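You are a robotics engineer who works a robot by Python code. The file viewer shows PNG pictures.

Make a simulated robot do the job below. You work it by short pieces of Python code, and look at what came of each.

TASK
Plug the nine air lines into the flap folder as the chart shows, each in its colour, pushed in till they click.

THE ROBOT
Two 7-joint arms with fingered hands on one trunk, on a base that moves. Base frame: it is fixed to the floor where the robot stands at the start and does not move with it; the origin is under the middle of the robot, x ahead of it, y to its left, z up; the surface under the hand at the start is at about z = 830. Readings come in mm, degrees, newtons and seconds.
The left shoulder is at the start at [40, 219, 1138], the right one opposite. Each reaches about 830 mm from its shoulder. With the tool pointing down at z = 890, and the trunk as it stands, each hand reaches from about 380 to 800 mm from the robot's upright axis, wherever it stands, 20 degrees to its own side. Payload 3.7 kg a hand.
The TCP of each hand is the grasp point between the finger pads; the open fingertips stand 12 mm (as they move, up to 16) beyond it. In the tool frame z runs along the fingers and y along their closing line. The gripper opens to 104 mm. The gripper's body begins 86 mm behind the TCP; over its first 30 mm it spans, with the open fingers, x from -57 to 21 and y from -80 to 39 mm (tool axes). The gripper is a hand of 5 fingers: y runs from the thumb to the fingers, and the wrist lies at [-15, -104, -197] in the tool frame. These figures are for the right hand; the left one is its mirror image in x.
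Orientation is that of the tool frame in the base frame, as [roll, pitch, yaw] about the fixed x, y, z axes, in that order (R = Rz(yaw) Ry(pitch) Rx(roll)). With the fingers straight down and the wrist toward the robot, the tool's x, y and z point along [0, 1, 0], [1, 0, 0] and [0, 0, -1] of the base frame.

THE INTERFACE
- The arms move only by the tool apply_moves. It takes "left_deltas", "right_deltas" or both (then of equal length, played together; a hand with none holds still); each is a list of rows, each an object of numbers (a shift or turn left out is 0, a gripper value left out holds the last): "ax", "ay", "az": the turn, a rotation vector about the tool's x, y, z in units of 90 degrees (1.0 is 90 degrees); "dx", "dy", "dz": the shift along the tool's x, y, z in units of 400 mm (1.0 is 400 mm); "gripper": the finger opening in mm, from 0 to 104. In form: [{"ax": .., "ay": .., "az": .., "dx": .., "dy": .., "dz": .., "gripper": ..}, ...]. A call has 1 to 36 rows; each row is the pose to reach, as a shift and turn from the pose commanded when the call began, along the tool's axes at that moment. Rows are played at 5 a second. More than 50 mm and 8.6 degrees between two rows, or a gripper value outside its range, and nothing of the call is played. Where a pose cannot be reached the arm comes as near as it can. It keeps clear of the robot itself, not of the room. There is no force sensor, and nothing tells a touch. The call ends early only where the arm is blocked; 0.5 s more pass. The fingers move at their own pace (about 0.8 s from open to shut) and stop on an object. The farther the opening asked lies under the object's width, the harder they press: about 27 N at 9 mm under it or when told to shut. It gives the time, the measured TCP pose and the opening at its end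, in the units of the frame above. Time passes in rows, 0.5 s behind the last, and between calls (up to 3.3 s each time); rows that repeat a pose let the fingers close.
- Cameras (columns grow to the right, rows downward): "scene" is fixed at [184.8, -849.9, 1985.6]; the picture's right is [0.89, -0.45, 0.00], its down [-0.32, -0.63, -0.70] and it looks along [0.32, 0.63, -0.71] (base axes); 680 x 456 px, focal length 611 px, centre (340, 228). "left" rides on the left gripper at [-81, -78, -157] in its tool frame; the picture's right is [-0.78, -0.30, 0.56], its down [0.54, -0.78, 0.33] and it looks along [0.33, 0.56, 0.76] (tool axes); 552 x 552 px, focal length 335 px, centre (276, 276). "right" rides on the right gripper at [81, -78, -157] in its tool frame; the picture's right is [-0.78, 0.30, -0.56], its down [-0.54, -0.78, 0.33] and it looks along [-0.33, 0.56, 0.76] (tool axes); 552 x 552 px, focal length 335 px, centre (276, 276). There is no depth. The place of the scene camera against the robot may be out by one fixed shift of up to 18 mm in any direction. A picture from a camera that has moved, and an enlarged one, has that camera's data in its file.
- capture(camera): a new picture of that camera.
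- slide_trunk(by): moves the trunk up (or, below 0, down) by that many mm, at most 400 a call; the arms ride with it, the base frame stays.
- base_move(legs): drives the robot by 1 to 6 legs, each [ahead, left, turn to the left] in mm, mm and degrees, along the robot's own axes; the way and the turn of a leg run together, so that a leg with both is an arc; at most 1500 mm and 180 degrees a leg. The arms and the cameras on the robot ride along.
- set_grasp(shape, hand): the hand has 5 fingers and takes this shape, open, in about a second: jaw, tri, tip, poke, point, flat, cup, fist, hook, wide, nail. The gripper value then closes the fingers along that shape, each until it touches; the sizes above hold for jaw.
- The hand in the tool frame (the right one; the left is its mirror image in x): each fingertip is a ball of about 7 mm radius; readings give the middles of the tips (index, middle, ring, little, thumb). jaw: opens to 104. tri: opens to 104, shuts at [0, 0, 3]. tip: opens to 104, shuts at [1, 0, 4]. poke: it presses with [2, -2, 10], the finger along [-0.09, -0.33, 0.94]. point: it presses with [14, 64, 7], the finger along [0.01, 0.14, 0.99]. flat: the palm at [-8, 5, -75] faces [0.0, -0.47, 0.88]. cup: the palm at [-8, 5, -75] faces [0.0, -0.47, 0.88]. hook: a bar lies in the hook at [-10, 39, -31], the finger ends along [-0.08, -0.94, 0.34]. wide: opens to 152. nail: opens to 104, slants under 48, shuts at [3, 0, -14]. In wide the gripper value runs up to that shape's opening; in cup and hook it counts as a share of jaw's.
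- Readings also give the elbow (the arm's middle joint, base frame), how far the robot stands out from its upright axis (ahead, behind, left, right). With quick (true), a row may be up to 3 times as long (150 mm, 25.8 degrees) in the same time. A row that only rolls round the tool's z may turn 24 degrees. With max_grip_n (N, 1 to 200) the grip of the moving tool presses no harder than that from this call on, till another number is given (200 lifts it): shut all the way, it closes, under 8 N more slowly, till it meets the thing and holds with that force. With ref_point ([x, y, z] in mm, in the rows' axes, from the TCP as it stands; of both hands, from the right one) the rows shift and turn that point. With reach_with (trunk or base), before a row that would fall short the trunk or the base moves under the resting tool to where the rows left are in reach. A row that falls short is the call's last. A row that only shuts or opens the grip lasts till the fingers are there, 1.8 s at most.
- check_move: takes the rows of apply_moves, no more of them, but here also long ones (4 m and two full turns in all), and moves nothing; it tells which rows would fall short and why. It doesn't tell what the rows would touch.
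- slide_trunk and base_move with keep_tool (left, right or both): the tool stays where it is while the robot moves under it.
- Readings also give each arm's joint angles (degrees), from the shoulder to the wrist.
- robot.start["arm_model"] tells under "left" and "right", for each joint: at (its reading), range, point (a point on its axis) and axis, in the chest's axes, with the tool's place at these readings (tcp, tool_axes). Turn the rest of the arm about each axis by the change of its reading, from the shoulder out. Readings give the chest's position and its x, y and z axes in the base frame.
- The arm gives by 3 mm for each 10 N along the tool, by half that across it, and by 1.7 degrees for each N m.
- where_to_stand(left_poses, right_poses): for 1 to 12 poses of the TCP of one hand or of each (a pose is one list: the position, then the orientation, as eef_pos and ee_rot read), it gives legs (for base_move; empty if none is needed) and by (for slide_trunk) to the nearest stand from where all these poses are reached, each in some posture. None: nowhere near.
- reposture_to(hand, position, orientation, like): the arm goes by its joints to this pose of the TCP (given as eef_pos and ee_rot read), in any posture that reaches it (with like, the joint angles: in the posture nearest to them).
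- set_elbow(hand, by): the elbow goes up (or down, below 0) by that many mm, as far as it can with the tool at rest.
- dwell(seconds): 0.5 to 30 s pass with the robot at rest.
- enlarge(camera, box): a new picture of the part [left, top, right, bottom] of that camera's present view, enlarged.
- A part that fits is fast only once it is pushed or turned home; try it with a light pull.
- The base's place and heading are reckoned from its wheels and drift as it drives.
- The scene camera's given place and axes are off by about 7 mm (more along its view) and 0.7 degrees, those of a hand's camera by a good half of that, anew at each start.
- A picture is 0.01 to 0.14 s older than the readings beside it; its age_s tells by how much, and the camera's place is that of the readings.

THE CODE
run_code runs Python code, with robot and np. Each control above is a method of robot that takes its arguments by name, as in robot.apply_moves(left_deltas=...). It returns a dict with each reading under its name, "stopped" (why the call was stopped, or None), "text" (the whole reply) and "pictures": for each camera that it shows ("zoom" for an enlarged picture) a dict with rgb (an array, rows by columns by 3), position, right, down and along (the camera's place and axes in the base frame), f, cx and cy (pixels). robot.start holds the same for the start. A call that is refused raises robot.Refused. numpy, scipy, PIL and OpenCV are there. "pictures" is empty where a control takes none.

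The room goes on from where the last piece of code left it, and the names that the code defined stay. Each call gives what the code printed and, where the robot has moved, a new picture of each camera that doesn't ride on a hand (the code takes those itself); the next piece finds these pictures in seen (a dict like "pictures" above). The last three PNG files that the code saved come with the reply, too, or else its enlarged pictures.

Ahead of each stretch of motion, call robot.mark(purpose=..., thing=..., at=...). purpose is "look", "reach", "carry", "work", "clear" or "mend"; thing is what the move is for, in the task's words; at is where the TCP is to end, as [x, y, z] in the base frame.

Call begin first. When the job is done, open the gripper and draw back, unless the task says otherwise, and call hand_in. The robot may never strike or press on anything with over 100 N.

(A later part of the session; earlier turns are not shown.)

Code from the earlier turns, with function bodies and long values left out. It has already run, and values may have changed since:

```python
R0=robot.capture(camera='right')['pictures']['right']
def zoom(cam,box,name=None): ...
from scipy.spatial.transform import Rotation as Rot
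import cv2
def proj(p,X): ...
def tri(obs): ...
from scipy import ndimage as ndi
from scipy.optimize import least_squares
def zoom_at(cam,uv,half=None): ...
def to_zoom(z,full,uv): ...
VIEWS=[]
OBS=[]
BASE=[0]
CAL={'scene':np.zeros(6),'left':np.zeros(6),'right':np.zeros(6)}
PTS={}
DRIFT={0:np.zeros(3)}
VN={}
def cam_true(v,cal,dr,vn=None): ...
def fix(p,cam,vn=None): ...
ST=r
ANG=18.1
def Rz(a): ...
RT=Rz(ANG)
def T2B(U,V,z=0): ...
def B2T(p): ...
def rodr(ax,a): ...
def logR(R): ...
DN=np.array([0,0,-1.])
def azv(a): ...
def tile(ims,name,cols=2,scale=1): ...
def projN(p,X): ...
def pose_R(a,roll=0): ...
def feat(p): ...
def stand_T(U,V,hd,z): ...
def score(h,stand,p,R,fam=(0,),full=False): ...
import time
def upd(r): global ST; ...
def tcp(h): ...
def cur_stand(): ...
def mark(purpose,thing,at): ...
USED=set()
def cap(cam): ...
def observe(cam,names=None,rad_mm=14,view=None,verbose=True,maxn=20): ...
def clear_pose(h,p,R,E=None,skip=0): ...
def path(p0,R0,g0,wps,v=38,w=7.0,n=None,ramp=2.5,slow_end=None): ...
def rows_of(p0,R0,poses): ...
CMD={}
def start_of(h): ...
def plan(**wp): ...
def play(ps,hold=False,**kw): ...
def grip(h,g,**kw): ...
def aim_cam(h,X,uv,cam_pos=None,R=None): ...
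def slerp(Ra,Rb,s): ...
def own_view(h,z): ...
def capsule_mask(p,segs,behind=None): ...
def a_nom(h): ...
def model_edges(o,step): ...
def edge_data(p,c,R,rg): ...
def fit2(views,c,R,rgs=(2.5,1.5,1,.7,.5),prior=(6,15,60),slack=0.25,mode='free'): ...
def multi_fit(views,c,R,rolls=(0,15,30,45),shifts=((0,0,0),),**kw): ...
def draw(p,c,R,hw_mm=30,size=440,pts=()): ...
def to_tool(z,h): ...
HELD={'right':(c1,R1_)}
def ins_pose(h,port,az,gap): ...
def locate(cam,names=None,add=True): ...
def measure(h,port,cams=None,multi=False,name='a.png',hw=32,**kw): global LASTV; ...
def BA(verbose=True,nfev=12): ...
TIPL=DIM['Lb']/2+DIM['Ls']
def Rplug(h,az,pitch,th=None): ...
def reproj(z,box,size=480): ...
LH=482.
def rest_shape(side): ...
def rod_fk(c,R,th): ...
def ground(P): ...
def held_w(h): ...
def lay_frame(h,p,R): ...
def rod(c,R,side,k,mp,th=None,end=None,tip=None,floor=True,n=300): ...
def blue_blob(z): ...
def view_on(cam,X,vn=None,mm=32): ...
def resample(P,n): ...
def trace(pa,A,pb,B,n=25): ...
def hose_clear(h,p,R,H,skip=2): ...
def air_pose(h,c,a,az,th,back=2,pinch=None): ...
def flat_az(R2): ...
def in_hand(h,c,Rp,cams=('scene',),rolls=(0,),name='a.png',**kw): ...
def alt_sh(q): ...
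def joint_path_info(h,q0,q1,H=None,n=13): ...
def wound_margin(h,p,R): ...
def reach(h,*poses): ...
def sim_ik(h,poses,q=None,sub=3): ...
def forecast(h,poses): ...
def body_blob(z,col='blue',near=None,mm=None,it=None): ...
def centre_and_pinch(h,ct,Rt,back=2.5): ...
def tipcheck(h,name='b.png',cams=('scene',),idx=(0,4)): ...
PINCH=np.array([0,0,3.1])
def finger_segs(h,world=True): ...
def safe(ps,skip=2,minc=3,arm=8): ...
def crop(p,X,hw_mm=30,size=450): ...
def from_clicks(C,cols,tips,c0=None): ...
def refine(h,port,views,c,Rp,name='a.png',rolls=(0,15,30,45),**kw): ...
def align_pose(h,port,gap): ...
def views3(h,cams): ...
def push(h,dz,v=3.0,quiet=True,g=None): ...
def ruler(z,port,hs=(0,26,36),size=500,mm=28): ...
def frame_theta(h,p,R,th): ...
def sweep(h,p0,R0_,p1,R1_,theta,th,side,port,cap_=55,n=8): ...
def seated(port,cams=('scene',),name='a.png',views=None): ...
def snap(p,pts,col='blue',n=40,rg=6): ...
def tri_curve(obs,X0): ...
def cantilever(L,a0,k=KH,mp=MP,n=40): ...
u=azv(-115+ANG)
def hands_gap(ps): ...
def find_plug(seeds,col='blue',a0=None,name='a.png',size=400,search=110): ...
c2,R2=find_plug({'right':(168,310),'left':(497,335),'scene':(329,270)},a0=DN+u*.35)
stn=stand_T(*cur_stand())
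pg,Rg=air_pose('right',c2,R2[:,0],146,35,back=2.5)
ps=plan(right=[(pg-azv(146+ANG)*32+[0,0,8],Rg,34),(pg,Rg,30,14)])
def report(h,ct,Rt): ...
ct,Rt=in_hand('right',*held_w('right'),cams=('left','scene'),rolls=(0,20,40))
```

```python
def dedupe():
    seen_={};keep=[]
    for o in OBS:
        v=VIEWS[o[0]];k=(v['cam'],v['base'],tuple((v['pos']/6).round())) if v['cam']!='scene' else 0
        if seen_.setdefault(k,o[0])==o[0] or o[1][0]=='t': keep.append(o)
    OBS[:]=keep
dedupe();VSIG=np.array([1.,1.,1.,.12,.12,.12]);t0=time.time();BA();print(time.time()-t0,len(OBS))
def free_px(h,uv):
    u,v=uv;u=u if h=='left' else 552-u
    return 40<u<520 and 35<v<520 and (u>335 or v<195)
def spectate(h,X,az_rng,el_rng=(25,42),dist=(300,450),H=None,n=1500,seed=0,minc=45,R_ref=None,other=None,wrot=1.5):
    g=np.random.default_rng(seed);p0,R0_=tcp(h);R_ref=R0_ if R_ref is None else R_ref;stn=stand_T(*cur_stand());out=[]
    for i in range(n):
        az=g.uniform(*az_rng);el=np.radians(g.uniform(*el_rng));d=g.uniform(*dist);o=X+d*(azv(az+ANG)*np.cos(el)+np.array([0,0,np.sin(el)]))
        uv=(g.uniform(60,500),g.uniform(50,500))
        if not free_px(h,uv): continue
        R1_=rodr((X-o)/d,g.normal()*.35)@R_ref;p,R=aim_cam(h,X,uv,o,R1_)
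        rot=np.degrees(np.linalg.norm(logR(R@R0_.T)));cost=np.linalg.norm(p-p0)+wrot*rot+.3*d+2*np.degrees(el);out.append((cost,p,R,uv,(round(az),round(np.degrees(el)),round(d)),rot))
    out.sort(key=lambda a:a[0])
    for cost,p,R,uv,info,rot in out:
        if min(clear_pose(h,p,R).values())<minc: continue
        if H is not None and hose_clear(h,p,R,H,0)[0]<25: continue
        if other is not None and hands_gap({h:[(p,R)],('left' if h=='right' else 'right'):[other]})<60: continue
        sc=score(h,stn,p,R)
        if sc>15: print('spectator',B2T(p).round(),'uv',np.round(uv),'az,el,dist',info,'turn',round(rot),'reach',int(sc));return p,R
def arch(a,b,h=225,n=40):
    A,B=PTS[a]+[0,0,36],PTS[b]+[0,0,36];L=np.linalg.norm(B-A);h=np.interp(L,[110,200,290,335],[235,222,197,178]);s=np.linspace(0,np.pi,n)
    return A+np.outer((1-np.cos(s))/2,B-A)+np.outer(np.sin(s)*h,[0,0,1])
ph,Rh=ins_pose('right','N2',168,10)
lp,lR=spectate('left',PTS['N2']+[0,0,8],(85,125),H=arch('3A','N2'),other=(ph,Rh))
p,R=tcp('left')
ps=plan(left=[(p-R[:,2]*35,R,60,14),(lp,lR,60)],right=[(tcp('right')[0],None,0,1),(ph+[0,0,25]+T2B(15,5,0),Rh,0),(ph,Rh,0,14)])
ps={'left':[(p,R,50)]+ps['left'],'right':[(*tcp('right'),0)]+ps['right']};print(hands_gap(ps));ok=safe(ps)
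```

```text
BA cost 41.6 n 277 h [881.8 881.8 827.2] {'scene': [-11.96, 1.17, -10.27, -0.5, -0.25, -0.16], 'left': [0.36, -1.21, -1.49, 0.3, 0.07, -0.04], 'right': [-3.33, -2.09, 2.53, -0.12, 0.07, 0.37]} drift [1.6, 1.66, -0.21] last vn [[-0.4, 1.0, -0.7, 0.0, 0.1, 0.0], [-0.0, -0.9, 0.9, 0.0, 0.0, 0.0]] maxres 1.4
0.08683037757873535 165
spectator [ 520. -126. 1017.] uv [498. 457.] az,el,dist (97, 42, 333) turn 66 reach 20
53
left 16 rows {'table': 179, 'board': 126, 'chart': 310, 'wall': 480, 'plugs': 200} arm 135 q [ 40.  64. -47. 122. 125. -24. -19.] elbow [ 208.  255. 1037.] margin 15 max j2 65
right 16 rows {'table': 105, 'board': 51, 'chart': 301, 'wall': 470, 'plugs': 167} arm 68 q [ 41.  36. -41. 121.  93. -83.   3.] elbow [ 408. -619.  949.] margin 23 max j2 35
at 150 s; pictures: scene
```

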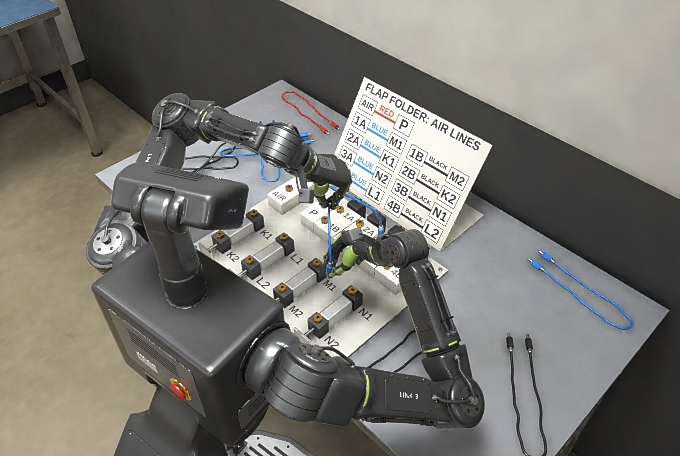

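```python
Hx=np.vstack([arch('3A','N2'),arch('3A','N2')+T2B(0,60,-30),arch('3A','N2')+T2B(0,110,-80)])
lp,lR=spectate('left',PTS['N2']+[0,0,8],(85,125),el_rng=(25,38),dist=(330,480),H=Hx,other=(ph,Rh),n=3000)
ps=plan(left=[(p-R[:,2]*35+T2B(-5,5,0),R,60,14),((p+lp)/2+T2B(-20,20,70),slerp(R,lR,.5),60),(lp,lR,60)],right=[(tcp('right')[0],None,0,1),(ph+[0,0,25]+T2B(15,5,0),Rh,0),(ph,Rh,0,14)])
ps={'left':[(p,R,50)]+ps['left'],'right':[(*tcp('right'),0)]+ps['right']};print(hands_gap(ps))
if safe(ps):
    mark('carry','blue air line to N2',ph);r=play(ps);print(ST['right_fingertips']);tile([cap('right')['rgb'],cap('left')['rgb']],'b.png')
    V3=views3('right',['right','left','scene']);c,Rp=held_w('right');tip,Rp=refine('right','N2',V3,c,Rp,rgs=(3,2,1.2,.8,.5),prior=(3,12,60),rolls=(0,20,40),shifts=((0,0,0),(2,0,0)))
```

```text
spectator [ 528.  -82. 1052.] uv [468. 429.] az,el,dist (87, 34, 407) turn 79 reach 37
53
left 18 rows {'table': 193, 'board': 139, 'chart': 311, 'wall': 473, 'plugs': 222} arm 128 q [ 43.  54. -37.  99. 147. -60. -45.] elbow [ 251.  230. 1009.] margin 16 max j2 61
right 18 rows {'table': 105, 'board': 51, 'chart': 301, 'wall': 470, 'plugs': 167} arm 68 q [ 41.  36. -41. 121.  93. -83.   3.] elbow [ 408. -619.  949.] margin 23 max j2 35
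left t 155.3 tcp [ 527.8  -82.6 1050.7] gap 58.3 q [ 41.  53. -34. 100. 145. -60. -44.] elbow [ 249.5  230.8 1000.1] chest z 1139.4
   err [-0.3 -1.  -1. ] [-0.4 -0.3  0.2]
right t 155.3 tcp [ 429.9 -258.6  920.7] gap 7.5 q [ 40.  36. -41. 121.  94. -82.   2.] elbow [ 403.8 -621.9  950.3] chest z 1139.4
   err [ 1.9 -0.8 -1.8] [ 0.  0. -0.]
[[8.1, 10.8, 3.9], [-9.6, 10.7, 4.3], [-24.8, -4.0, -64.4], [-37.2, -4.6, -70.8], [-0.4, -10.3, 2.9]]
right sees ['1B', '2B', 'P', 'K1', 'K2', 'L2', 'M2', 'AIR'] corr [-0.47, -1.02, 0.92, -0.02, -0.03, -0.04] maxres px 0.01
left sees ['2A', '2B', 'M1', 'N1', 'N2'] corr [-0.53, 1.41, -1.73, 0.01, 0.09, -0.06] maxres px 0.04
tip-port (U,V,z) [-0.9, 0.57, 8.31] tilt [-2.7  2.6] score [24. 12. 23.] in hand [0.2 0.7 4.3] theta 26.8 ay 0.1
at 155 s; pictures: scene, b.png, a.png
```

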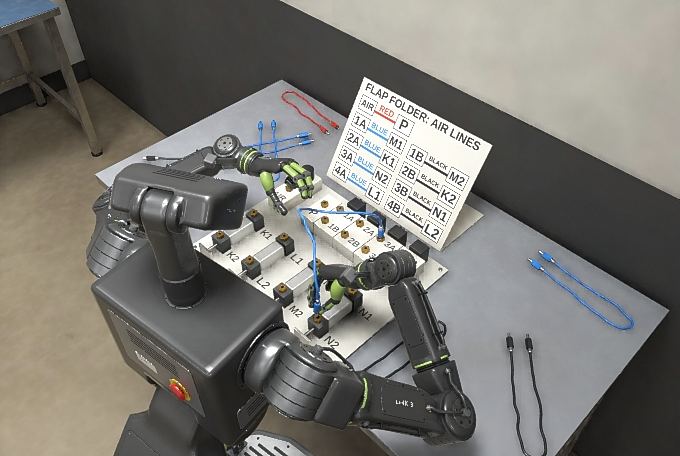

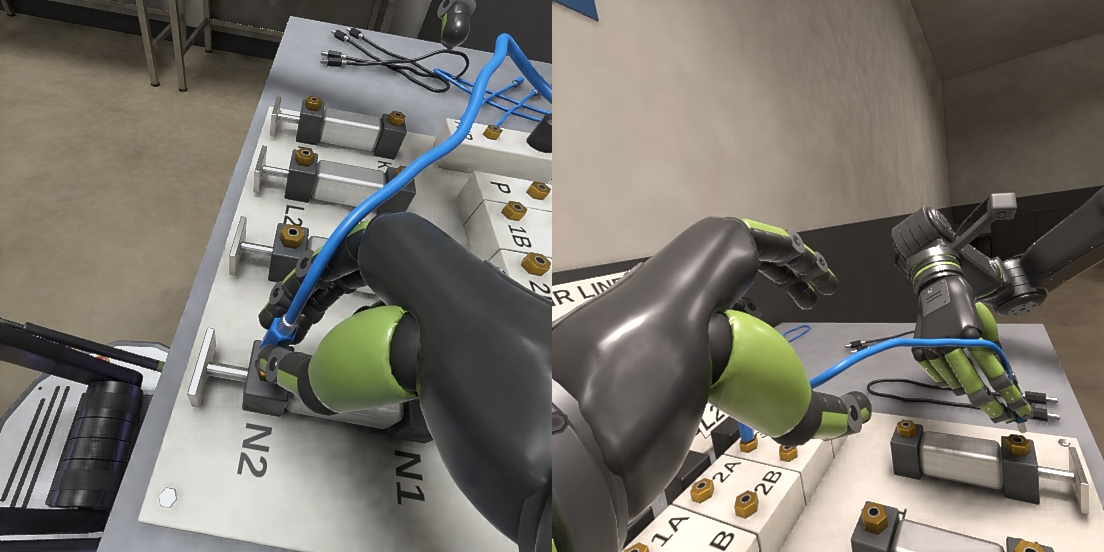

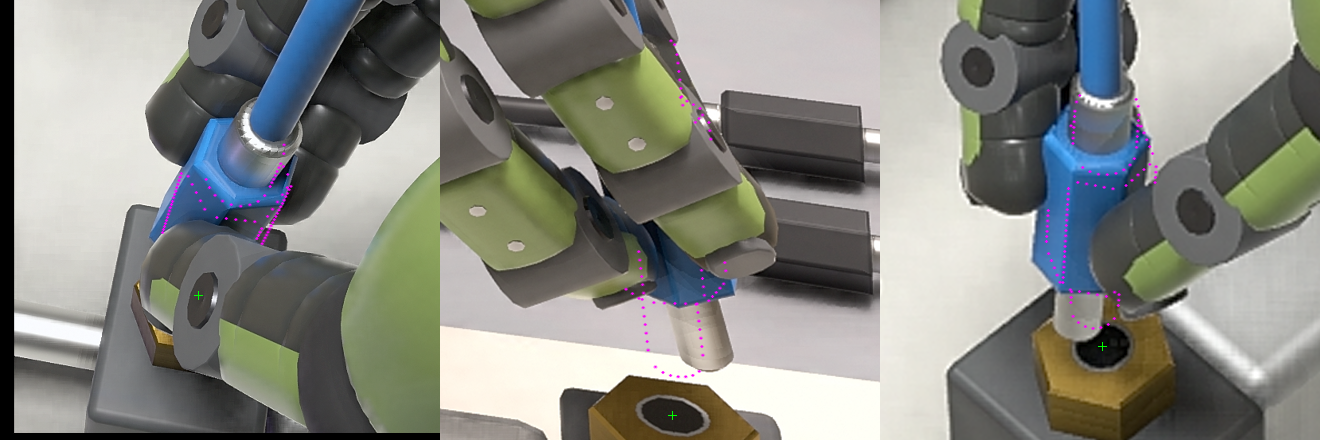

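```python
def grad_maps(p,ppm):
    if '_g' not in p:
        f=feat(p);gx=cv2.Sobel(f,cv2.CV_32F,1,0,ksize=3)/4;gy=cv2.Sobel(f,cv2.CV_32F,0,1,ksize=3)/4;M=[]
        for k in range(8):
            a=k*np.pi/8;g=np.linalg.norm(gx*np.cos(a)+gy*np.sin(a),axis=2);g2=np.linalg.norm(-gx*np.sin(a)+gy*np.cos(a),axis=2);g=np.clip((g-g2-3)/18,0,1)
            r=max(1,int(round(.35*ppm)));g=cv2.dilate(g,np.ones((2*r+1,2*r+1),np.uint8));g=cv2.GaussianBlur(g,(0,0),.35*ppm);M.append(g)
        p['_g']=np.array(M)
    return p['_g']
def wide(views,c,R,pivot=None,sp=(2,2,2),sa=(10,6),ax=None,n=2500,top=6,seed=0,rolls=(0,12,24,36,48),prior=(1.5,5,60)):
    """random search; ax = axis with the large angular spread"""
    g=np.random.default_rng(seed);pivot=c if pivot is None else pivot;a=R[:,0];ax=R[:,1] if ax is None else ax-a*(a@ax);ax=ax/np.linalg.norm(ax);ax2=np.cross(a,ax);cands=[]
    for roll in rolls:
        Rb=R@rodr(np.array([1.,0,0]),np.radians(roll));E=[]
        for p in views:
            ppm=p['f']/((c-p['position'])@p['along']);E.append((*model_edges(Rb.T@(p['position']-c),1.2),grad_maps(p,ppm)))
        def ev(x):
            dR=Rot.from_rotvec(np.radians(x[:,3,None]*ax+x[:,4,None]*ax2)).as_matrix();cc=pivot+dR@(c-pivot)+x[:,:1]*a+x[:,1:2]*ax+x[:,2:3]*ax2;RR=dR@Rb;S=np.zeros(len(x))
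            for p,(P,Tn,Wt,G) in zip(views,E):
                X=np.einsum('nij,mj->nmi',RR,P)+cc[:,None];uv=projN(p,X.reshape(-1,3));t=projN(p,(X+np.einsum('nij,mj->nmi',RR,Tn)*.2).reshape(-1,3))-uv
                k=np.round(np.arctan2(-t[:,0],t[:,1])/(np.pi/8)).astype(int)%8;H,W=G.shape[1:];u=np.clip(uv[:,0].astype(int),0,W-1);v=np.clip(uv[:,1].astype(int),0,H-1);val=G[k,v,u]-.3
                if p.get('mask') is not None: val=val*~p['mask'][v,u]
                S+=val.reshape(len(x),-1)@Wt
            return S-.25*np.sum((x/sg)**2,1),cc,RR
        sg=np.r_[sp,sa];x=g.normal(size=(n//2,5))*sg;S,cc,RR=ev(x)
        for sc in (.3,.12):
            i=np.argsort(-S)[:12];x=np.repeat(x[i],n//48,0);x[np.arange(len(x))%(n//48)!=0]+=(g.normal(size=x.shape)*sg*sc)[np.arange(len(x))%(n//48)!=0];S,cc,RR=ev(x)
        for i in np.argsort(-S)[:40]:
            if not any(np.linalg.norm(cc[i]-q[1])<1 and np.linalg.norm(RR[i]-q[2])<.08 for q in cands): cands.append((S[i],cc[i],RR[i]))
    cands.sort(key=lambda q:-q[0]);fs=[fit2(views,q[1],q[2],rgs=(1,.7,.5),prior=prior) for q in cands[:top]];fs.sort(key=lambda f:-sum(f[2]));return fs
def gauge(h,port,cams,name='a.png',views=None,sp=(2,1.5,1.5),sa=(9,5),**kw):
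    global V3
    V3=views or views3(h,cams);c,Rp=held_w(h);p,R=tcp(h)
    for z in V3:
        z['mask']=capsule_mask(z,finger_segs(h),c)
        if (c+Rp[:,0]*TIPL-PTS[port])[2]<1 and np.linalg.norm((c-PTS[port])[:2])<8: z['mask']|=capsule_mask(z,[(PTS[port]-[0,0,4.5],PTS[port]-[0,0,14],4)])
    fs=wide(V3,c,Rp,sp=sp,sa=sa,ax=R[:,1],**kw);c,Rp,sc,off=fs[0];tip=c+Rp[:,0]*TIPL;HELD[h]=(R.T@(c-p),R.T@Rp)
    print('tip-port (U,V,z)',B2T(tip-PTS[port]).round(2).tolist(),'tilt',np.degrees(B2T(Rp[:,0])[:2]).round(1),'score',np.round(sc),'in hand',HELD[h][0],'theta',round(np.degrees(np.arctan2(HELD[h][1][0,0]*(-1 if h=='right' else 1),HELD[h][1][2,0])),1),'ay',round(np.degrees(HELD[h][1][1,0]),1))
    print('   others',[(B2T(f[0]+f[1][:,0]*TIPL-PTS[port]).round(1).tolist(),round(sum(f[2]))) for f in fs[1:4]])
    tile([draw(z,c+o,Rp,30,size=420,pts=[PTS[port]]) for z,o in zip(V3,off)],name,len(V3));return tip,Rp
t0=time.time();tip,Rp=gauge('right','N2',None,views=V3);print(time.time()-t0)
```

```text
tip-port (U,V,z) [-5.09, -0.19, 9.47] tilt [-10.3  -1.8] score [45. 30. 67.] in hand [1.2 2.  4.1] theta 20.0 ay -5.4
   others [([-5.1, -0.2, 9.5], 141), ([-5.1, -0.2, 9.5], 141), ([-5.1, -0.1, 9.4], 130)]
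6.232385158538818
at 155 s; pictures: a.png
```

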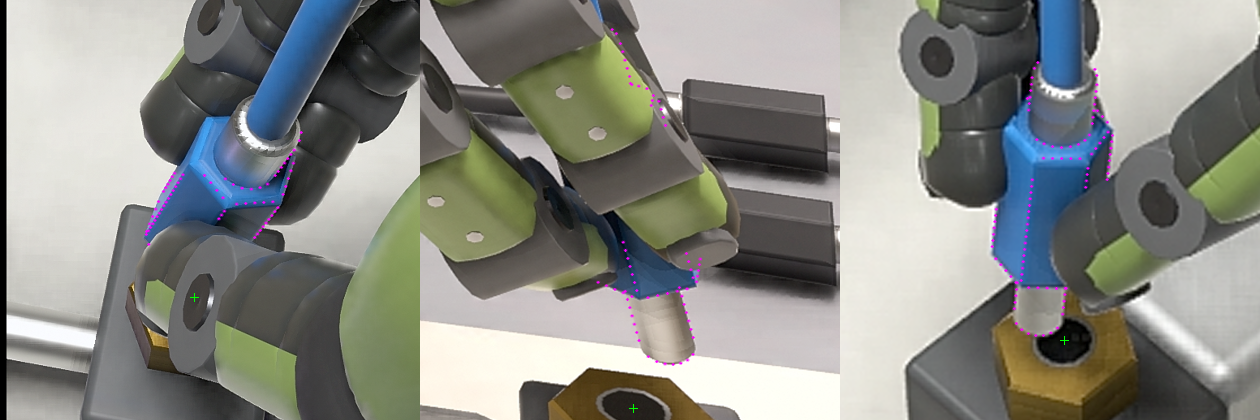

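```python
ph,Rh=align_pose('right','N2',4);ps=plan(right=[(ph,Rh,0)],v=8,w=5)
if safe(ps):
    r=play(ps);tip,Rp=gauge('right','N2',['right','left','scene'],sp=(1.2,1,1),sa=(5,3))
```

```text
right 4 rows {'table': 100, 'board': 48, 'chart': 325, 'wall': 492, 'plugs': 194} arm 67 q [ 39.  39. -41. 127.  86. -79.  -0.] elbow [ 396. -631.  949.] margin 16 max j2 38
right t 156.5 tcp [ 428.2 -259.2  915.9] gap 7.5 q [ 38.  39. -41. 128.  86. -79.   0.] elbow [ 397.4 -632.2  950.3] chest z 1139.4
   err [-1.4  0.2 -0.1] [-0.2 -0.2  0.1]
right sees ['1A', '1B', 'P', 'K1', 'K2', 'L2', 'M2', 'AIR'] corr [-0.42, -0.65, 0.16, 0.06, -0.12, -0.03] maxres px 0.02
left sees ['2A', '2B', 'M1', 'N1'] corr [-0.53, 1.38, -1.78, 0.0, 0.08, -0.05] maxres px 0.02
tip-port (U,V,z) [-0.41, -0.39, 3.86] tilt [-0.3 -0.2] score [48. 26. 57.] in hand [0.1 1.7 3.6] theta 19.5 ay -5.4
   others [([-0.4, -0.4, 3.9], 130), ([-0.4, -0.4, 3.9], 129), ([-0.4, -0.4, 3.8], 124)]
at 157 s; pictures: scene, a.png
```

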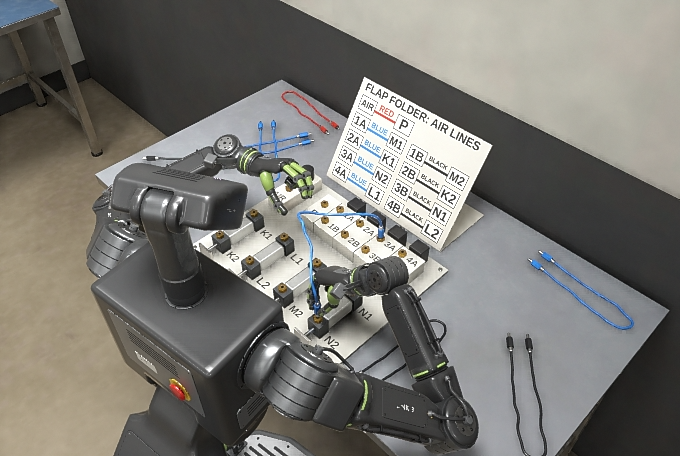

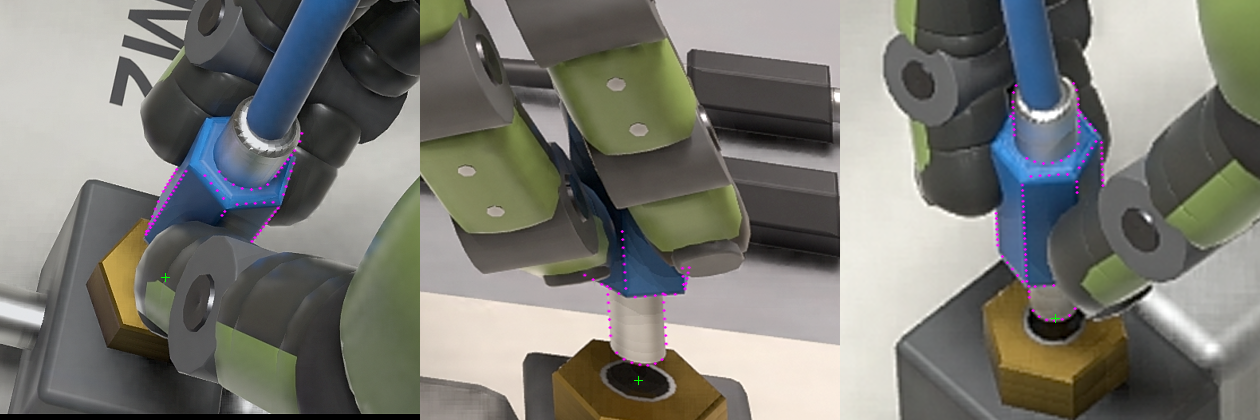

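```python
mark('work','blue air line into N2',PTS['N2']+[0,0,17])
ph,Rh=align_pose('right','N2',2);ps=plan(right=[(ph,Rh,0,3),(ph-[0,0,9],Rh,0,3)],w=3);r=play(ps,hold=True)
vl=locate('left');ims=[]
def side(port,cam,vn):
    z=view_on(cam,PTS[port]+[0,0,8],vn);q=crop(z,PTS[port]+[0,0,8],20,330);im=np.ascontiguousarray(q['rgb']);d=q['position']-PTS[port];d[2]=0;d/=np.linalg.norm(d)
    for hh in (0,2,4,6):
        u=proj(q,PTS[port]+d*7+[0,0,hh]);cv2.line(im,(int(u[0])-4,int(u[1])),(int(u[0])+4,int(u[1])),(255,0,255),1)
    return im
ims.append(side('N2','left',vl))
r=grip('right',0,max_grip_n=22)
for dz in (8,3,3):
    r=push('right',dz);ims.append(side('N2','left',vl))
tile(ims,'a.png',4)
```

```text
right t 158.0 tcp [ 429.2 -258.7  906.4] gap 7.6 q [ 37.  39. -41. 128.  85. -78.  -1.] elbow [ 390.1 -631.5  947.5] chest z 1139.5
   err [0.8 0.2 1.4] [ 0.2  0.3 -0.2]
left sees ['2A', '2B', 'M1', 'N1'] corr [-0.52, 1.32, -1.79, 0.01, 0.08, -0.05] maxres px 0.02
right t 158.7 tcp [ 428.8 -259.4  906.1] gap 6.8 q [ 37.  39. -41. 127.  85. -78.  -1.] elbow [ 392.7 -635.   946.2] chest z 1139.4
   tips [8.1, 10.8, 3.9] [0.0, -7.8, 2.0]
aim z 897.0 is 901.9 lag [0.1 1.1 4.9] gap 6.5 tips [8.1, 10.8, 3.9] [0.0, -7.5, 1.9]
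aim z 894.0 is 902.1 lag [0.9 0.7 8.1] gap 6.7 tips [8.1, 10.8, 3.9] [0.2, -7.2, 2.0]
aim z 891.0 is 901.3 lag [-0.5  1.4 10.3] gap 6.9 tips [8.1, 10.8, 3.9] [0.2, -7.2, 2.0]
at 161 s; pictures: scene, a.png
```

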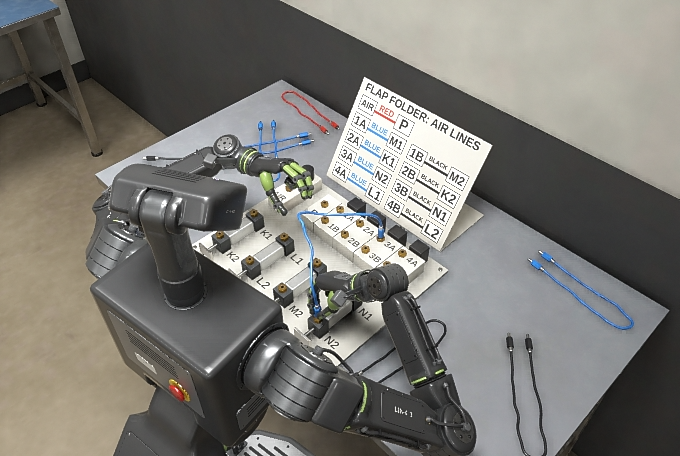

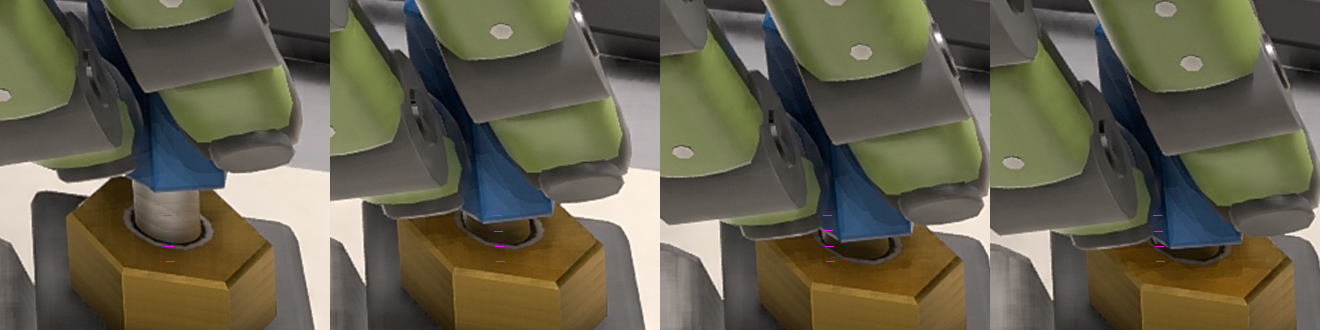

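```python
r=push('right',-14,v=5);ims=[ims[-1],side('N2','left',vl)];tile(ims,'a.png',2)
```

```text
aim z 905.0 is 902.8 lag [ 0.1 -0.3 -2.2] gap 6.3 tips [7.8, 10.1, 3.4] [0.5, -8.1, 2.3]
at 162 s; pictures: scene, a.png
```

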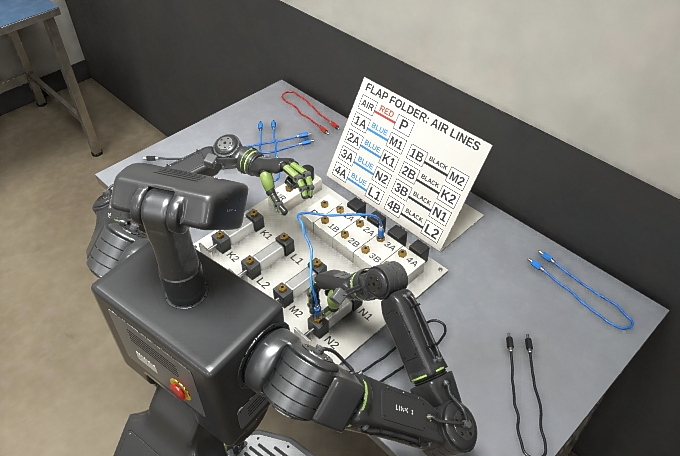

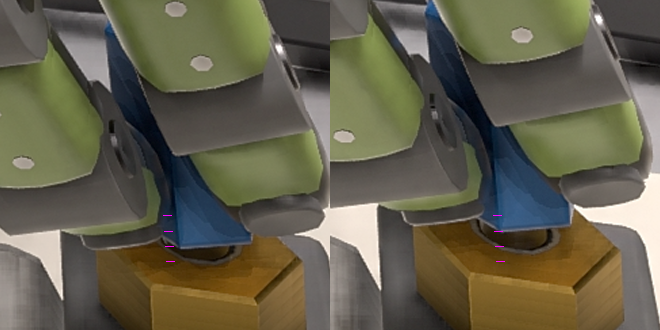

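```python
USED.add('N2')
p,R=start_of('right');pn=p-[0,0,2.5]
ps={'right':[(pn,R,0),(pn,R,42)]+path(pn,R,42,[(pn+T2B(26,-12,22),R,42,15),(pn+T2B(60,-130,90),Rz(-20)@R,42)])}
safe(ps)
mark('clear','blue air line at N2',ps['right'][-1][0]);r=play(ps,max_grip_n=200)
seated('N2',('scene','left'));tile([cap('right')['rgb'],cap('left')['rgb']],'b.png');zs=fix(zoom('scene',[260,180,430,345],'c.png'),'scene')
```

```text
right 11 rows {'table': 86, 'board': 35, 'chart': 311, 'wall': 495, 'plugs': 5} arm 63 q [ 34.  63. -17. 127. 104. -77.   1.] elbow [ 337. -733. 1025.] margin 16 max j2 63
right t 165.5 tcp [ 488.3 -389.6  991.6] gap 42.5 q [ 33.  64. -17. 127. 104. -76.   1.] elbow [ 336.6 -733.4 1028.5] chest z 1140.3
   err [-0.1 -0.7 -0.9] [0.  0.2 0.1]
left sees ['2A', '2B', 'M1', 'N1'] corr [0.13, 0.89, -1.52, 0.07, -0.01, 0.09] maxres px 0.02
N2 body front minus port face [0.13, 0.64, 5.89] tilt [-0.9 -2.3] score [90. 89.] flats -162
at 165 s; pictures: scene, a.png, b.png, c.png
```

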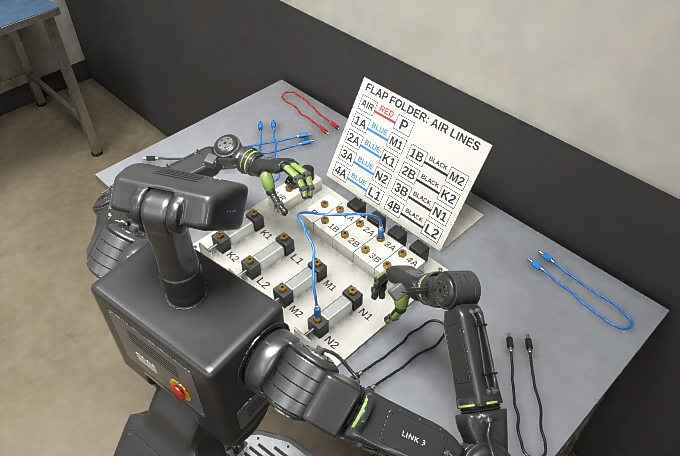

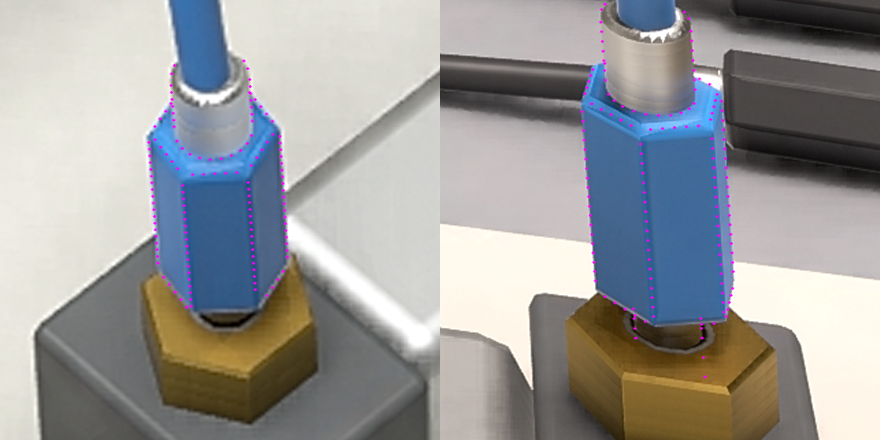

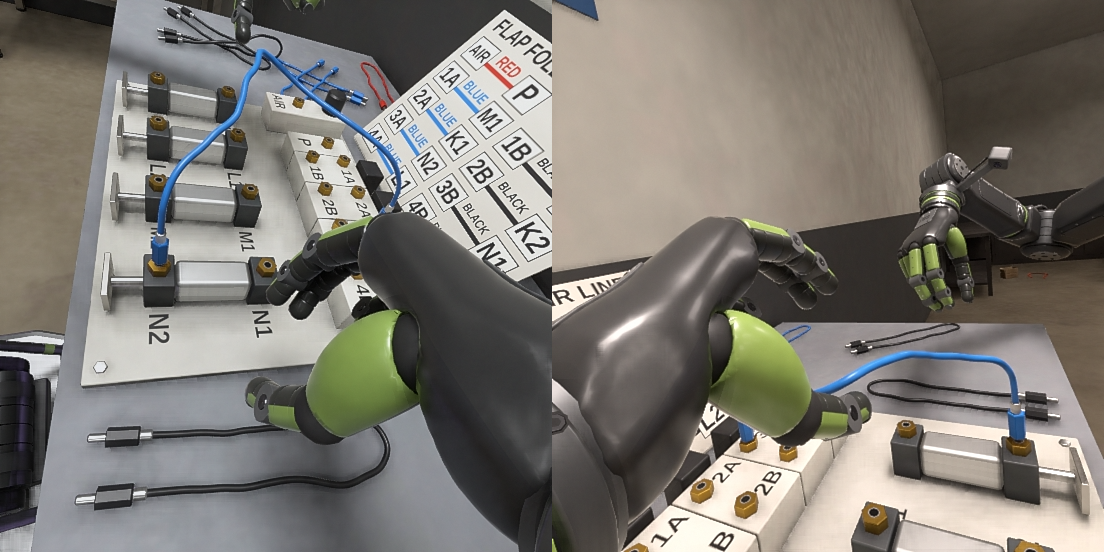

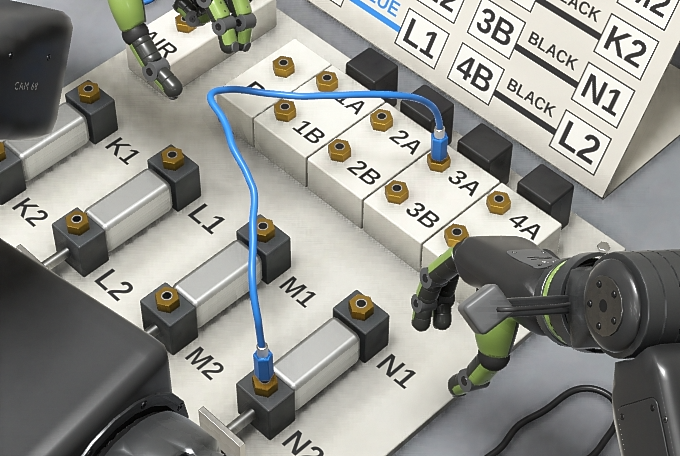

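```python
USED.discard('N2');BA(False)
c2=PTS['N2']+T2B(.2,.9,18.9);R2=pose_R(DN);R2=Rz(0)@R2
pg,Rg=air_pose('right',c2,DN,168,14,back=4)
ps=plan(right=[(pg-azv(168+ANG)*45+T2B(0,-15,25),Rg,36),(pg-azv(168+ANG)*18+[0,0,6],Rg,34,20),(pg,Rg,32,10)])
if safe(ps):
    mark('mend','blue plug in N2, not yet clicked',pg);r=play(ps)
    ct,Rt=in_hand('right',c2,R2,cams=('left','scene'),rolls=(0,15,30,45),shifts=((0,0,0),));report('right',ct,Rt)
```

```text
right 10 rows {'table': 94, 'board': 40, 'chart': 304, 'wall': 498, 'plugs': 183} arm 75 q [ 42.  37. -46. 132.  76. -82.  10.] elbow [ 410. -622.  956.] margin 12 max j2 61
right t 167.6 tcp [ 428.6 -255.1  909.7] gap 34.0 q [ 42.  38. -46. 132.  76. -82.  10.] elbow [ 411.2 -622.6  957.6] chest z 1139.4
   err [0.5 0.3 1.1] [ 0.  -0.  -0.2]
in hand [ 1.1 -0.4  6.7] theta 15.8 ay -2.0 | pinch is back 3.2 off-axis -2.0 side -0.4 score [93. 17. 84.] off [[-0.0, 0.0, -0.0], [0.4, 0.2, 0.5], [-0.3, -1.1, 0.6]]
    {'index': [-5.7, -6.8, 23.6], 'middle': [-0.8, 10.9, 24.5], 'thumb': [-2.4, 2.8, -23.4]}
at 168 s; pictures: scene, a.png
```

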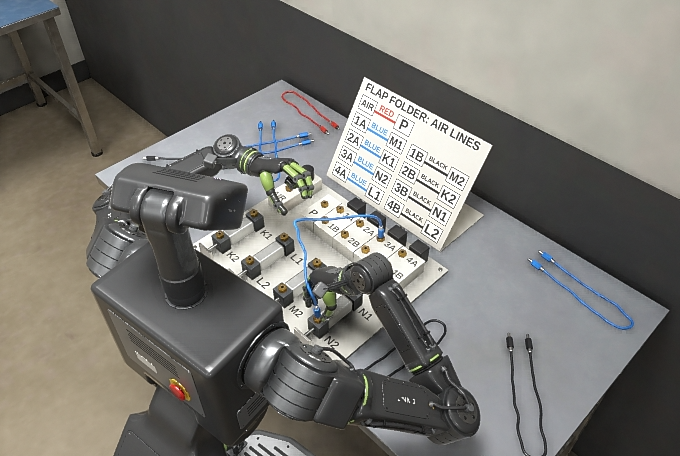

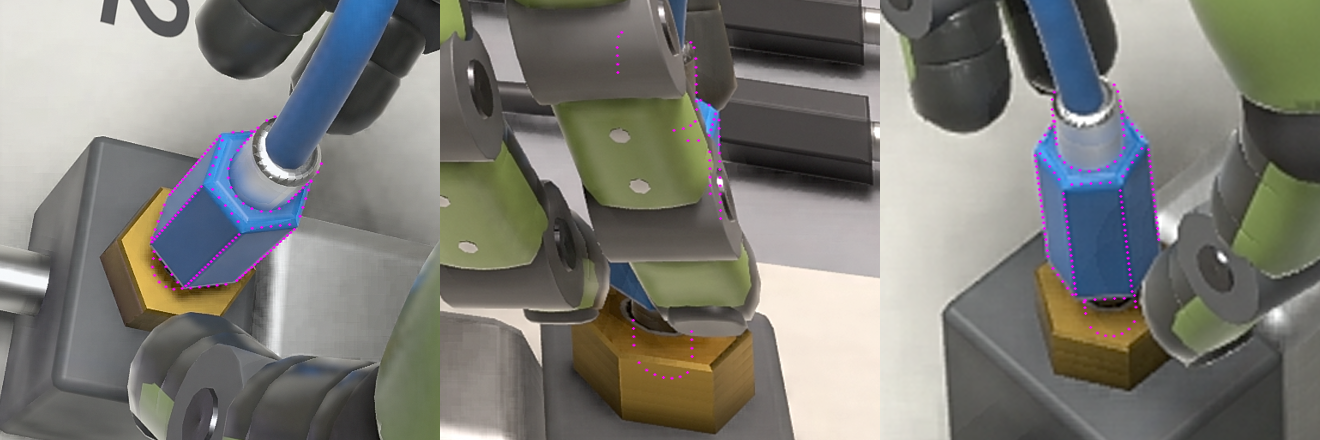

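```python
def locate(cam,names=None,verbose=False):
    n0=len(OBS);full=observe(cam,names,verbose=False,rad_mm=8);ob=OBS[n0:]
    if cam=='scene' or not ob: return None
    vi=ob[0][0];v=VIEWS[vi];P=np.array([PTS[o[1]] for o in ob]);uv=np.array([o[2] for o in ob])
    def res(x):
        o,R=cam_true(v,CAL[cam],DRIFT[v['base']],x);q=(P-o)@R
        return np.r_[((np.c_[276+v['f']*q[:,0]/q[:,2],276+v['f']*q[:,1]/q[:,2]]-uv)/.08).ravel(),x/np.array([1.5,1.5,1.5,.25,.25,.25])]
    s=least_squares(res,np.zeros(6),loss='soft_l1',f_scale=2);VN[vi]=s.x;LOC[cam]=(cam_true(v,CAL[cam],DRIFT[v['base']],s.x),len(ob))
    mr=np.abs(s.fun[:-6]).max()*.08
    if verbose or mr>.3 or len(ob)<3 or np.abs(s.x[:3]).max()>3: print(cam,'sees',[o[1] for o in ob],'corr',s.x.round(2).tolist(),'maxres px',round(mr,2))
    return s.x
LOC={}
def true_tcp(h):
    if locate(h) is None: return tcp(h)
    (o,Rc),n=LOC[h];z=own_view(h,R0);Rm=np.c_[z['right'],z['down'],z['along']];R=Rc@Rm.T;return o-R@z['position'],R
def nudge(h,d,g=None):
    p,R=start_of(h);r=upd(robot.apply_moves(**{h+'_deltas':rows_of(p,R,[(p+d,R,g)])}));CMD[h]=(p+d,R);return r
p,R=tcp('right');d=ct-Rt[:,0]*4.2-PINCH;print(d);nudge('right',R@d)
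t0_,R0t=true_tcp('right')
r=grip('right',0,max_grip_n=7.5);t1,R1t=true_tcp('right');print('shift',B2T(t1-t0_).round(2).tolist(),np.degrees(logR(R1t@R0t.T)).round(2).tolist(),ST['right_fingertips'][1])
r=grip('right',0,max_grip_n=22);t2,R2t=true_tcp('right');print('shift',B2T(t2-t0_).round(2).tolist(),np.degrees(logR(R2t@R0t.T)).round(2).tolist(),ST['right_fingertips'][1])
HELD['right']=(ct-d,Rt);tip,Rp=gauge('right','N2',['right','left','scene'],sp=(1.2,1,1),sa=(3,3))
```

```text
[ 2.2 -0.3 -0.5]
right t 170.4 tcp [ 427.2 -254.7  909.6] gap 6.1 q [ 42.  38. -46. 132.  76. -82.  10.] elbow [ 409.4 -623.6  960.5] chest z 1139.4
   tips [8.8, 5.8, 3.9] [0.6, -12.5, 3.2]
shift [0.05, 0.27, 0.13] [-0.02, 0.05, 0.01] [-8.9, 9.3, 2.8]
right t 171.2 tcp [ 427.5 -255.   909.7] gap 3.2 q [ 42.  38. -46. 132.  76. -82.  10.] elbow [ 409.4 -623.6  960.5] chest z 1139.5
   tips [11.9, 0.2, 3.2] [-1.7, -11.3, 2.2]
shift [0.62, 0.06, 0.22] [-0.01, 0.03, -0.03] [-9.8, 10.3, 4.4]
tip-port (U,V,z) [-0.16, 0.76, -7.63] tilt [ 0.2 -0.5] score [34. 55. 30.] in hand [-1.3 -0.3  7.5] theta 14.3 ay -0.5
   others [([-0.2, 0.8, -7.6], 119), ([-0.1, 0.7, -7.7], 110), ([-0.0, 0.4, -7.7], 105)]
at 171 s; pictures: scene, a.png
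```

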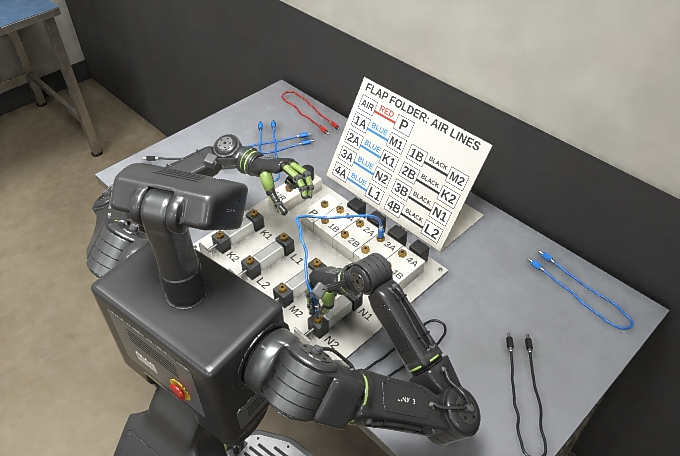

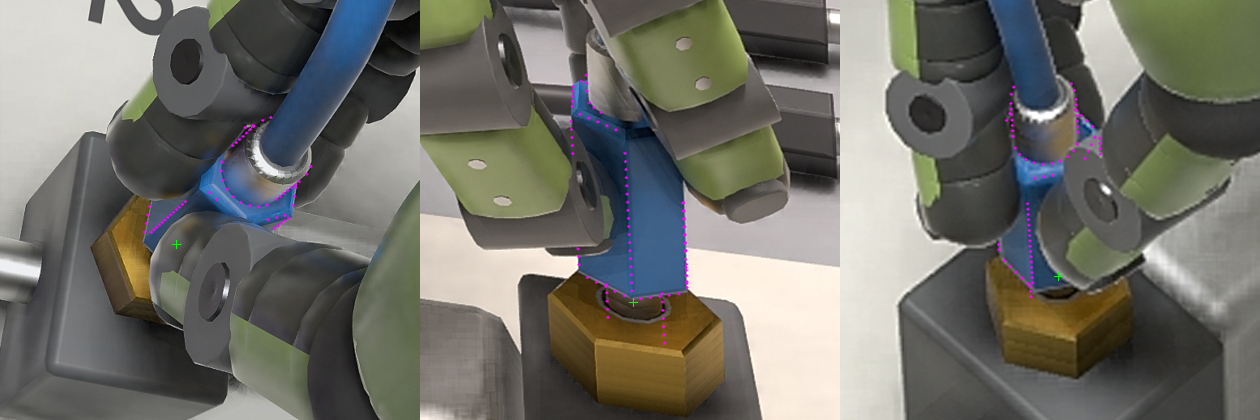

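```python
def press_dir(h):
    R=tcp(h)[1];d=R@(np.array([.15,.15,.3])*(R.T@DN));return d/-d[2],-d[2]
def gap_of(port,cams,h=None,guess=4,ims=None):
    """height of the plug body's front over the port face; plug assumed in the hole"""
    X=PTS[port]+[0,0,13+guess];vs=[view_on(c,X,locate(c) if c!='scene' else None) for c in cams]
    for z in vs:
        z['mask']=capsule_mask(z,[(PTS[port]-[0,0,4.5],PTS[port]-[0,0,14],4)])
        if h: z['mask']|=capsule_mask(z,finger_segs(h),X)
    fs=wide(vs,X,pose_R(DN),pivot=PTS[port]-[0,0,5],sp=(3,.3,.3),sa=(1.5,1.5),n=1000,top=3,prior=(1,1.5,60));c,Rp,sc,off=fs[0];g=(c+Rp[:,0]*13-PTS[port])[2]
    print(port,'gap',round(g,2),'tilt',np.degrees(B2T(Rp[:,0])[:2]).round(1),'score',np.round(sc),[round((f[0]+f[1][:,0]*13-PTS[port])[2],1) for f in fs[1:]])
    if ims is not None: ims+=[draw(z,c+o,Rp,24,size=330) for z,o in zip(vs,off)]
    return g
d,cz=press_dir('right');print(B2T(d),cz);ims=[]
nudge('right',(t2-t0_)*[1,1,0]+d*6);t3,_=true_tcp('right');print('moved',B2T(t3-t2).round(2).tolist());g=gap_of('N2',['left','scene'],'right',5,ims)
nudge('right',d*4);t3,_=true_tcp('right');print('moved',B2T(t3-t2).round(2).tolist());g=gap_of('N2',['left','scene'],'right',4,ims)
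tile(ims,'a.png',4)
```

```text
[-0.1  0.  -1. ] 0.2912206392808782
moved [1.41, -0.5, -2.62]
N2 gap 3.7 tilt [-2.6  0.1] score [32. 17.] [np.float64(3.9), np.float64(3.5)]
moved [1.01, -0.31, -4.89]
N2 gap 1.7 tilt [-2.3 -0.4] score [24. 20.] [np.float64(2.5), np.float64(1.6)]
at 173 s; pictures: scene, a.png
```

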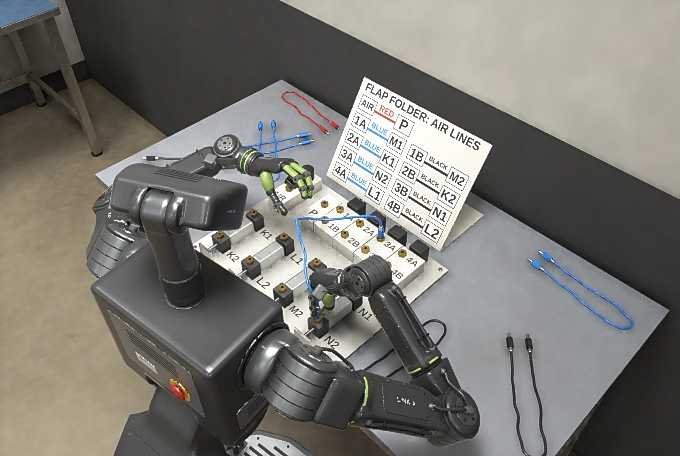

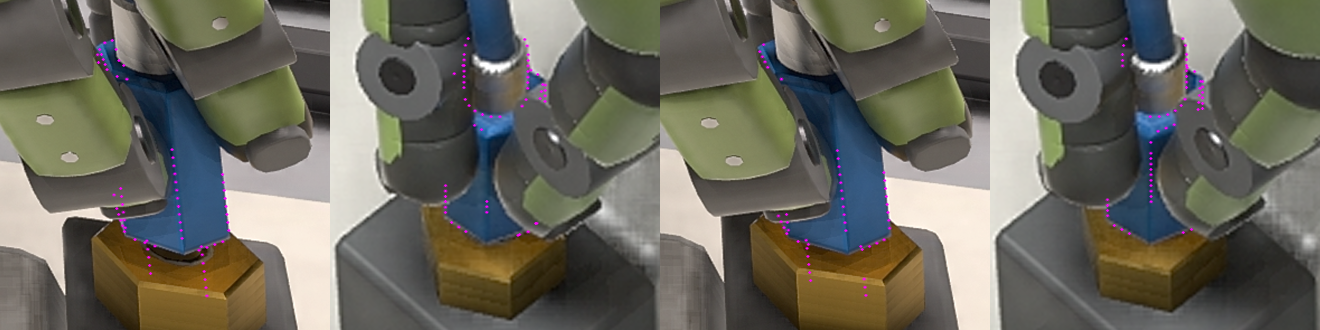

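```python
ims=[]
nudge('right',d*4);t3,_=true_tcp('right');print('moved',B2T(t3-t2).round(2).tolist());g=gap_of('N2',['left','scene'],'right',1.5,ims)
mv=-(t3-t2)[2];nudge('right',-d*(14-mv+4.5));t4,_=true_tcp('right');print('aim',round(mv-4.5,1),'moved',B2T(t4-t2).round(2).tolist());g=gap_of('N2',['left','scene'],'right',1.5,ims)
tile(ims,'a.png',4)
```

```text
moved [0.72, -0.16, -7.24]
N2 gap -0.25 tilt [-2.3 -0.4] score [23. 18.] [np.float64(-0.2), np.float64(0.9)]
aim 2.7 moved [1.0, -0.61, -5.96]
N2 gap -0.13 tilt [-2.5 -0.3] score [27. 20.] [np.float64(-0.4), np.float64(-0.5)]
at 174 s; pictures: scene, a.png
```

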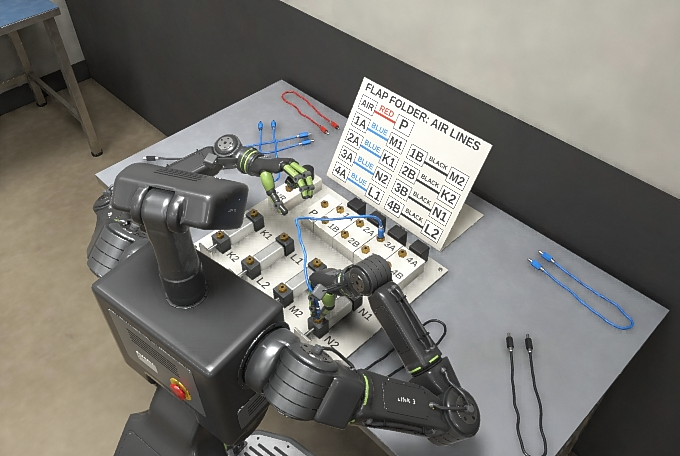

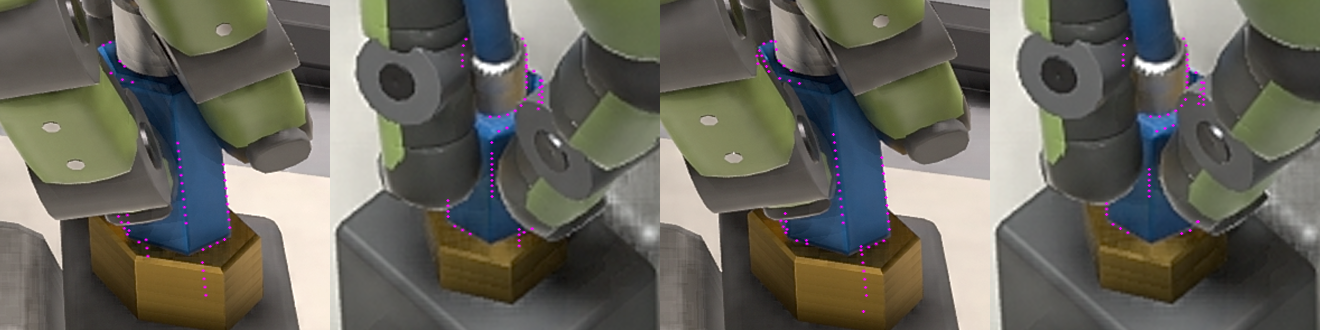

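```python
USED.add('N2')
rf=fix(cap('right'),'right');zs=fix(zoom('scene',[260,180,430,345]),'scene');lf=fix(cap('left'),'left')
tile([zs['rgb'],rf['rgb']],'a.png')
def fit_arch(a,b,views,col,init=None,nk=9,verbose=True):
    """3D centre line of a plugged hose from colour masks; spline with fixed length and upright ends"""
    A,B=PTS[a]+[0,0,36],PTS[b]+[0,0,36];n=25;DT=[]
    for p in views:
        im=np.asarray(p['rgb']).astype(np.float32);m={'blue':(im[...,2]-im[...,0]>45),'red':(im[...,0]-im[...,1]>60)&(im[...,0]>1.9*im[...,1]),'black':im.max(2)<65}[col]
        DT.append(ndi.distance_transform_edt(~m).astype(np.float32))
    def res(x,sc):
        P=np.vstack([A,x.reshape(-1,3),B]);r=[(np.linalg.norm(np.diff(P,axis=0),axis=1)-LH/(n-1))*2];Q=np.vstack([A-[0,0,20],P,B-[0,0,20]]);w=np.full(n,.8);w[10:15]=.15;r.append((np.diff(Q,2,axis=0)*w[:,None]).ravel())
        for p,D in zip(views,DT):
            uv=projN(p,P);d=ndi.map_coordinates(D,[uv[:,1]-.5,uv[:,0]-.5],order=1,mode='nearest')*((P-p['position'])@p['along'])/p['f'];r.append(sc*np.tanh(d/sc))
        return np.concatenate(r)
    best=None
    for P0 in init:
        x=resample(P0,n)[1:-1].ravel()
        for sc in (40,15,6): s=least_squares(res,x,args=(sc,),max_nfev=12,diff_step=3e-4);x=s.x
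        if best is None or s.cost<best[0]: best=(s.cost,np.vstack([A,x.reshape(-1,3),B]))
    if verbose: print(a,b,'cost',round(best[0]),'nodes',(best[1][[4,8,12,16,20]]@RT).round().tolist())
    return best[1]
def lean(a,b,deg):
    P=arch(a,b);A=P[0];d=(P[-1]-A)/np.linalg.norm(P[-1]-A);hh=P[:,2]-A[2];f=np.radians(deg)*np.minimum(1,.35+hh/200);return A+np.outer((P-A)@d,d)+np.outer(hh*np.cos(f),[0,0,1])+np.outer(hh*np.sin(f),np.cross([0,0,1],d))
ARCH={};ARCH['3A']=fit_arch('3A','N2',[zs,rf,lf],'blue',[lean('3A','N2',d) for d in (-70,-50,-30)])
def show_curves(p,curves):
    im=np.ascontiguousarray(np.asarray(p['rgb']).astype(np.uint8))
    for P in curves:
        for X in P:
            if (X-p['position'])@p['along']>20: u=proj(p,X);cv2.circle(im,(int(u[0]),int(u[1])),2,(255,0,255),-1)
    return im
tile([show_curves(zs,ARCH.values()),show_curves(rf,ARCH.values())],'a.png')
```

```text
3A N2 cost 466 nodes [[656.0, -164.0, 973.0], [584.0, -131.0, 994.0], [518.0, -92.0, 1013.0], [476.0, -156.0, 1010.0], [437.0, -218.0, 984.0]]
at 174 s; pictures: a.png
```

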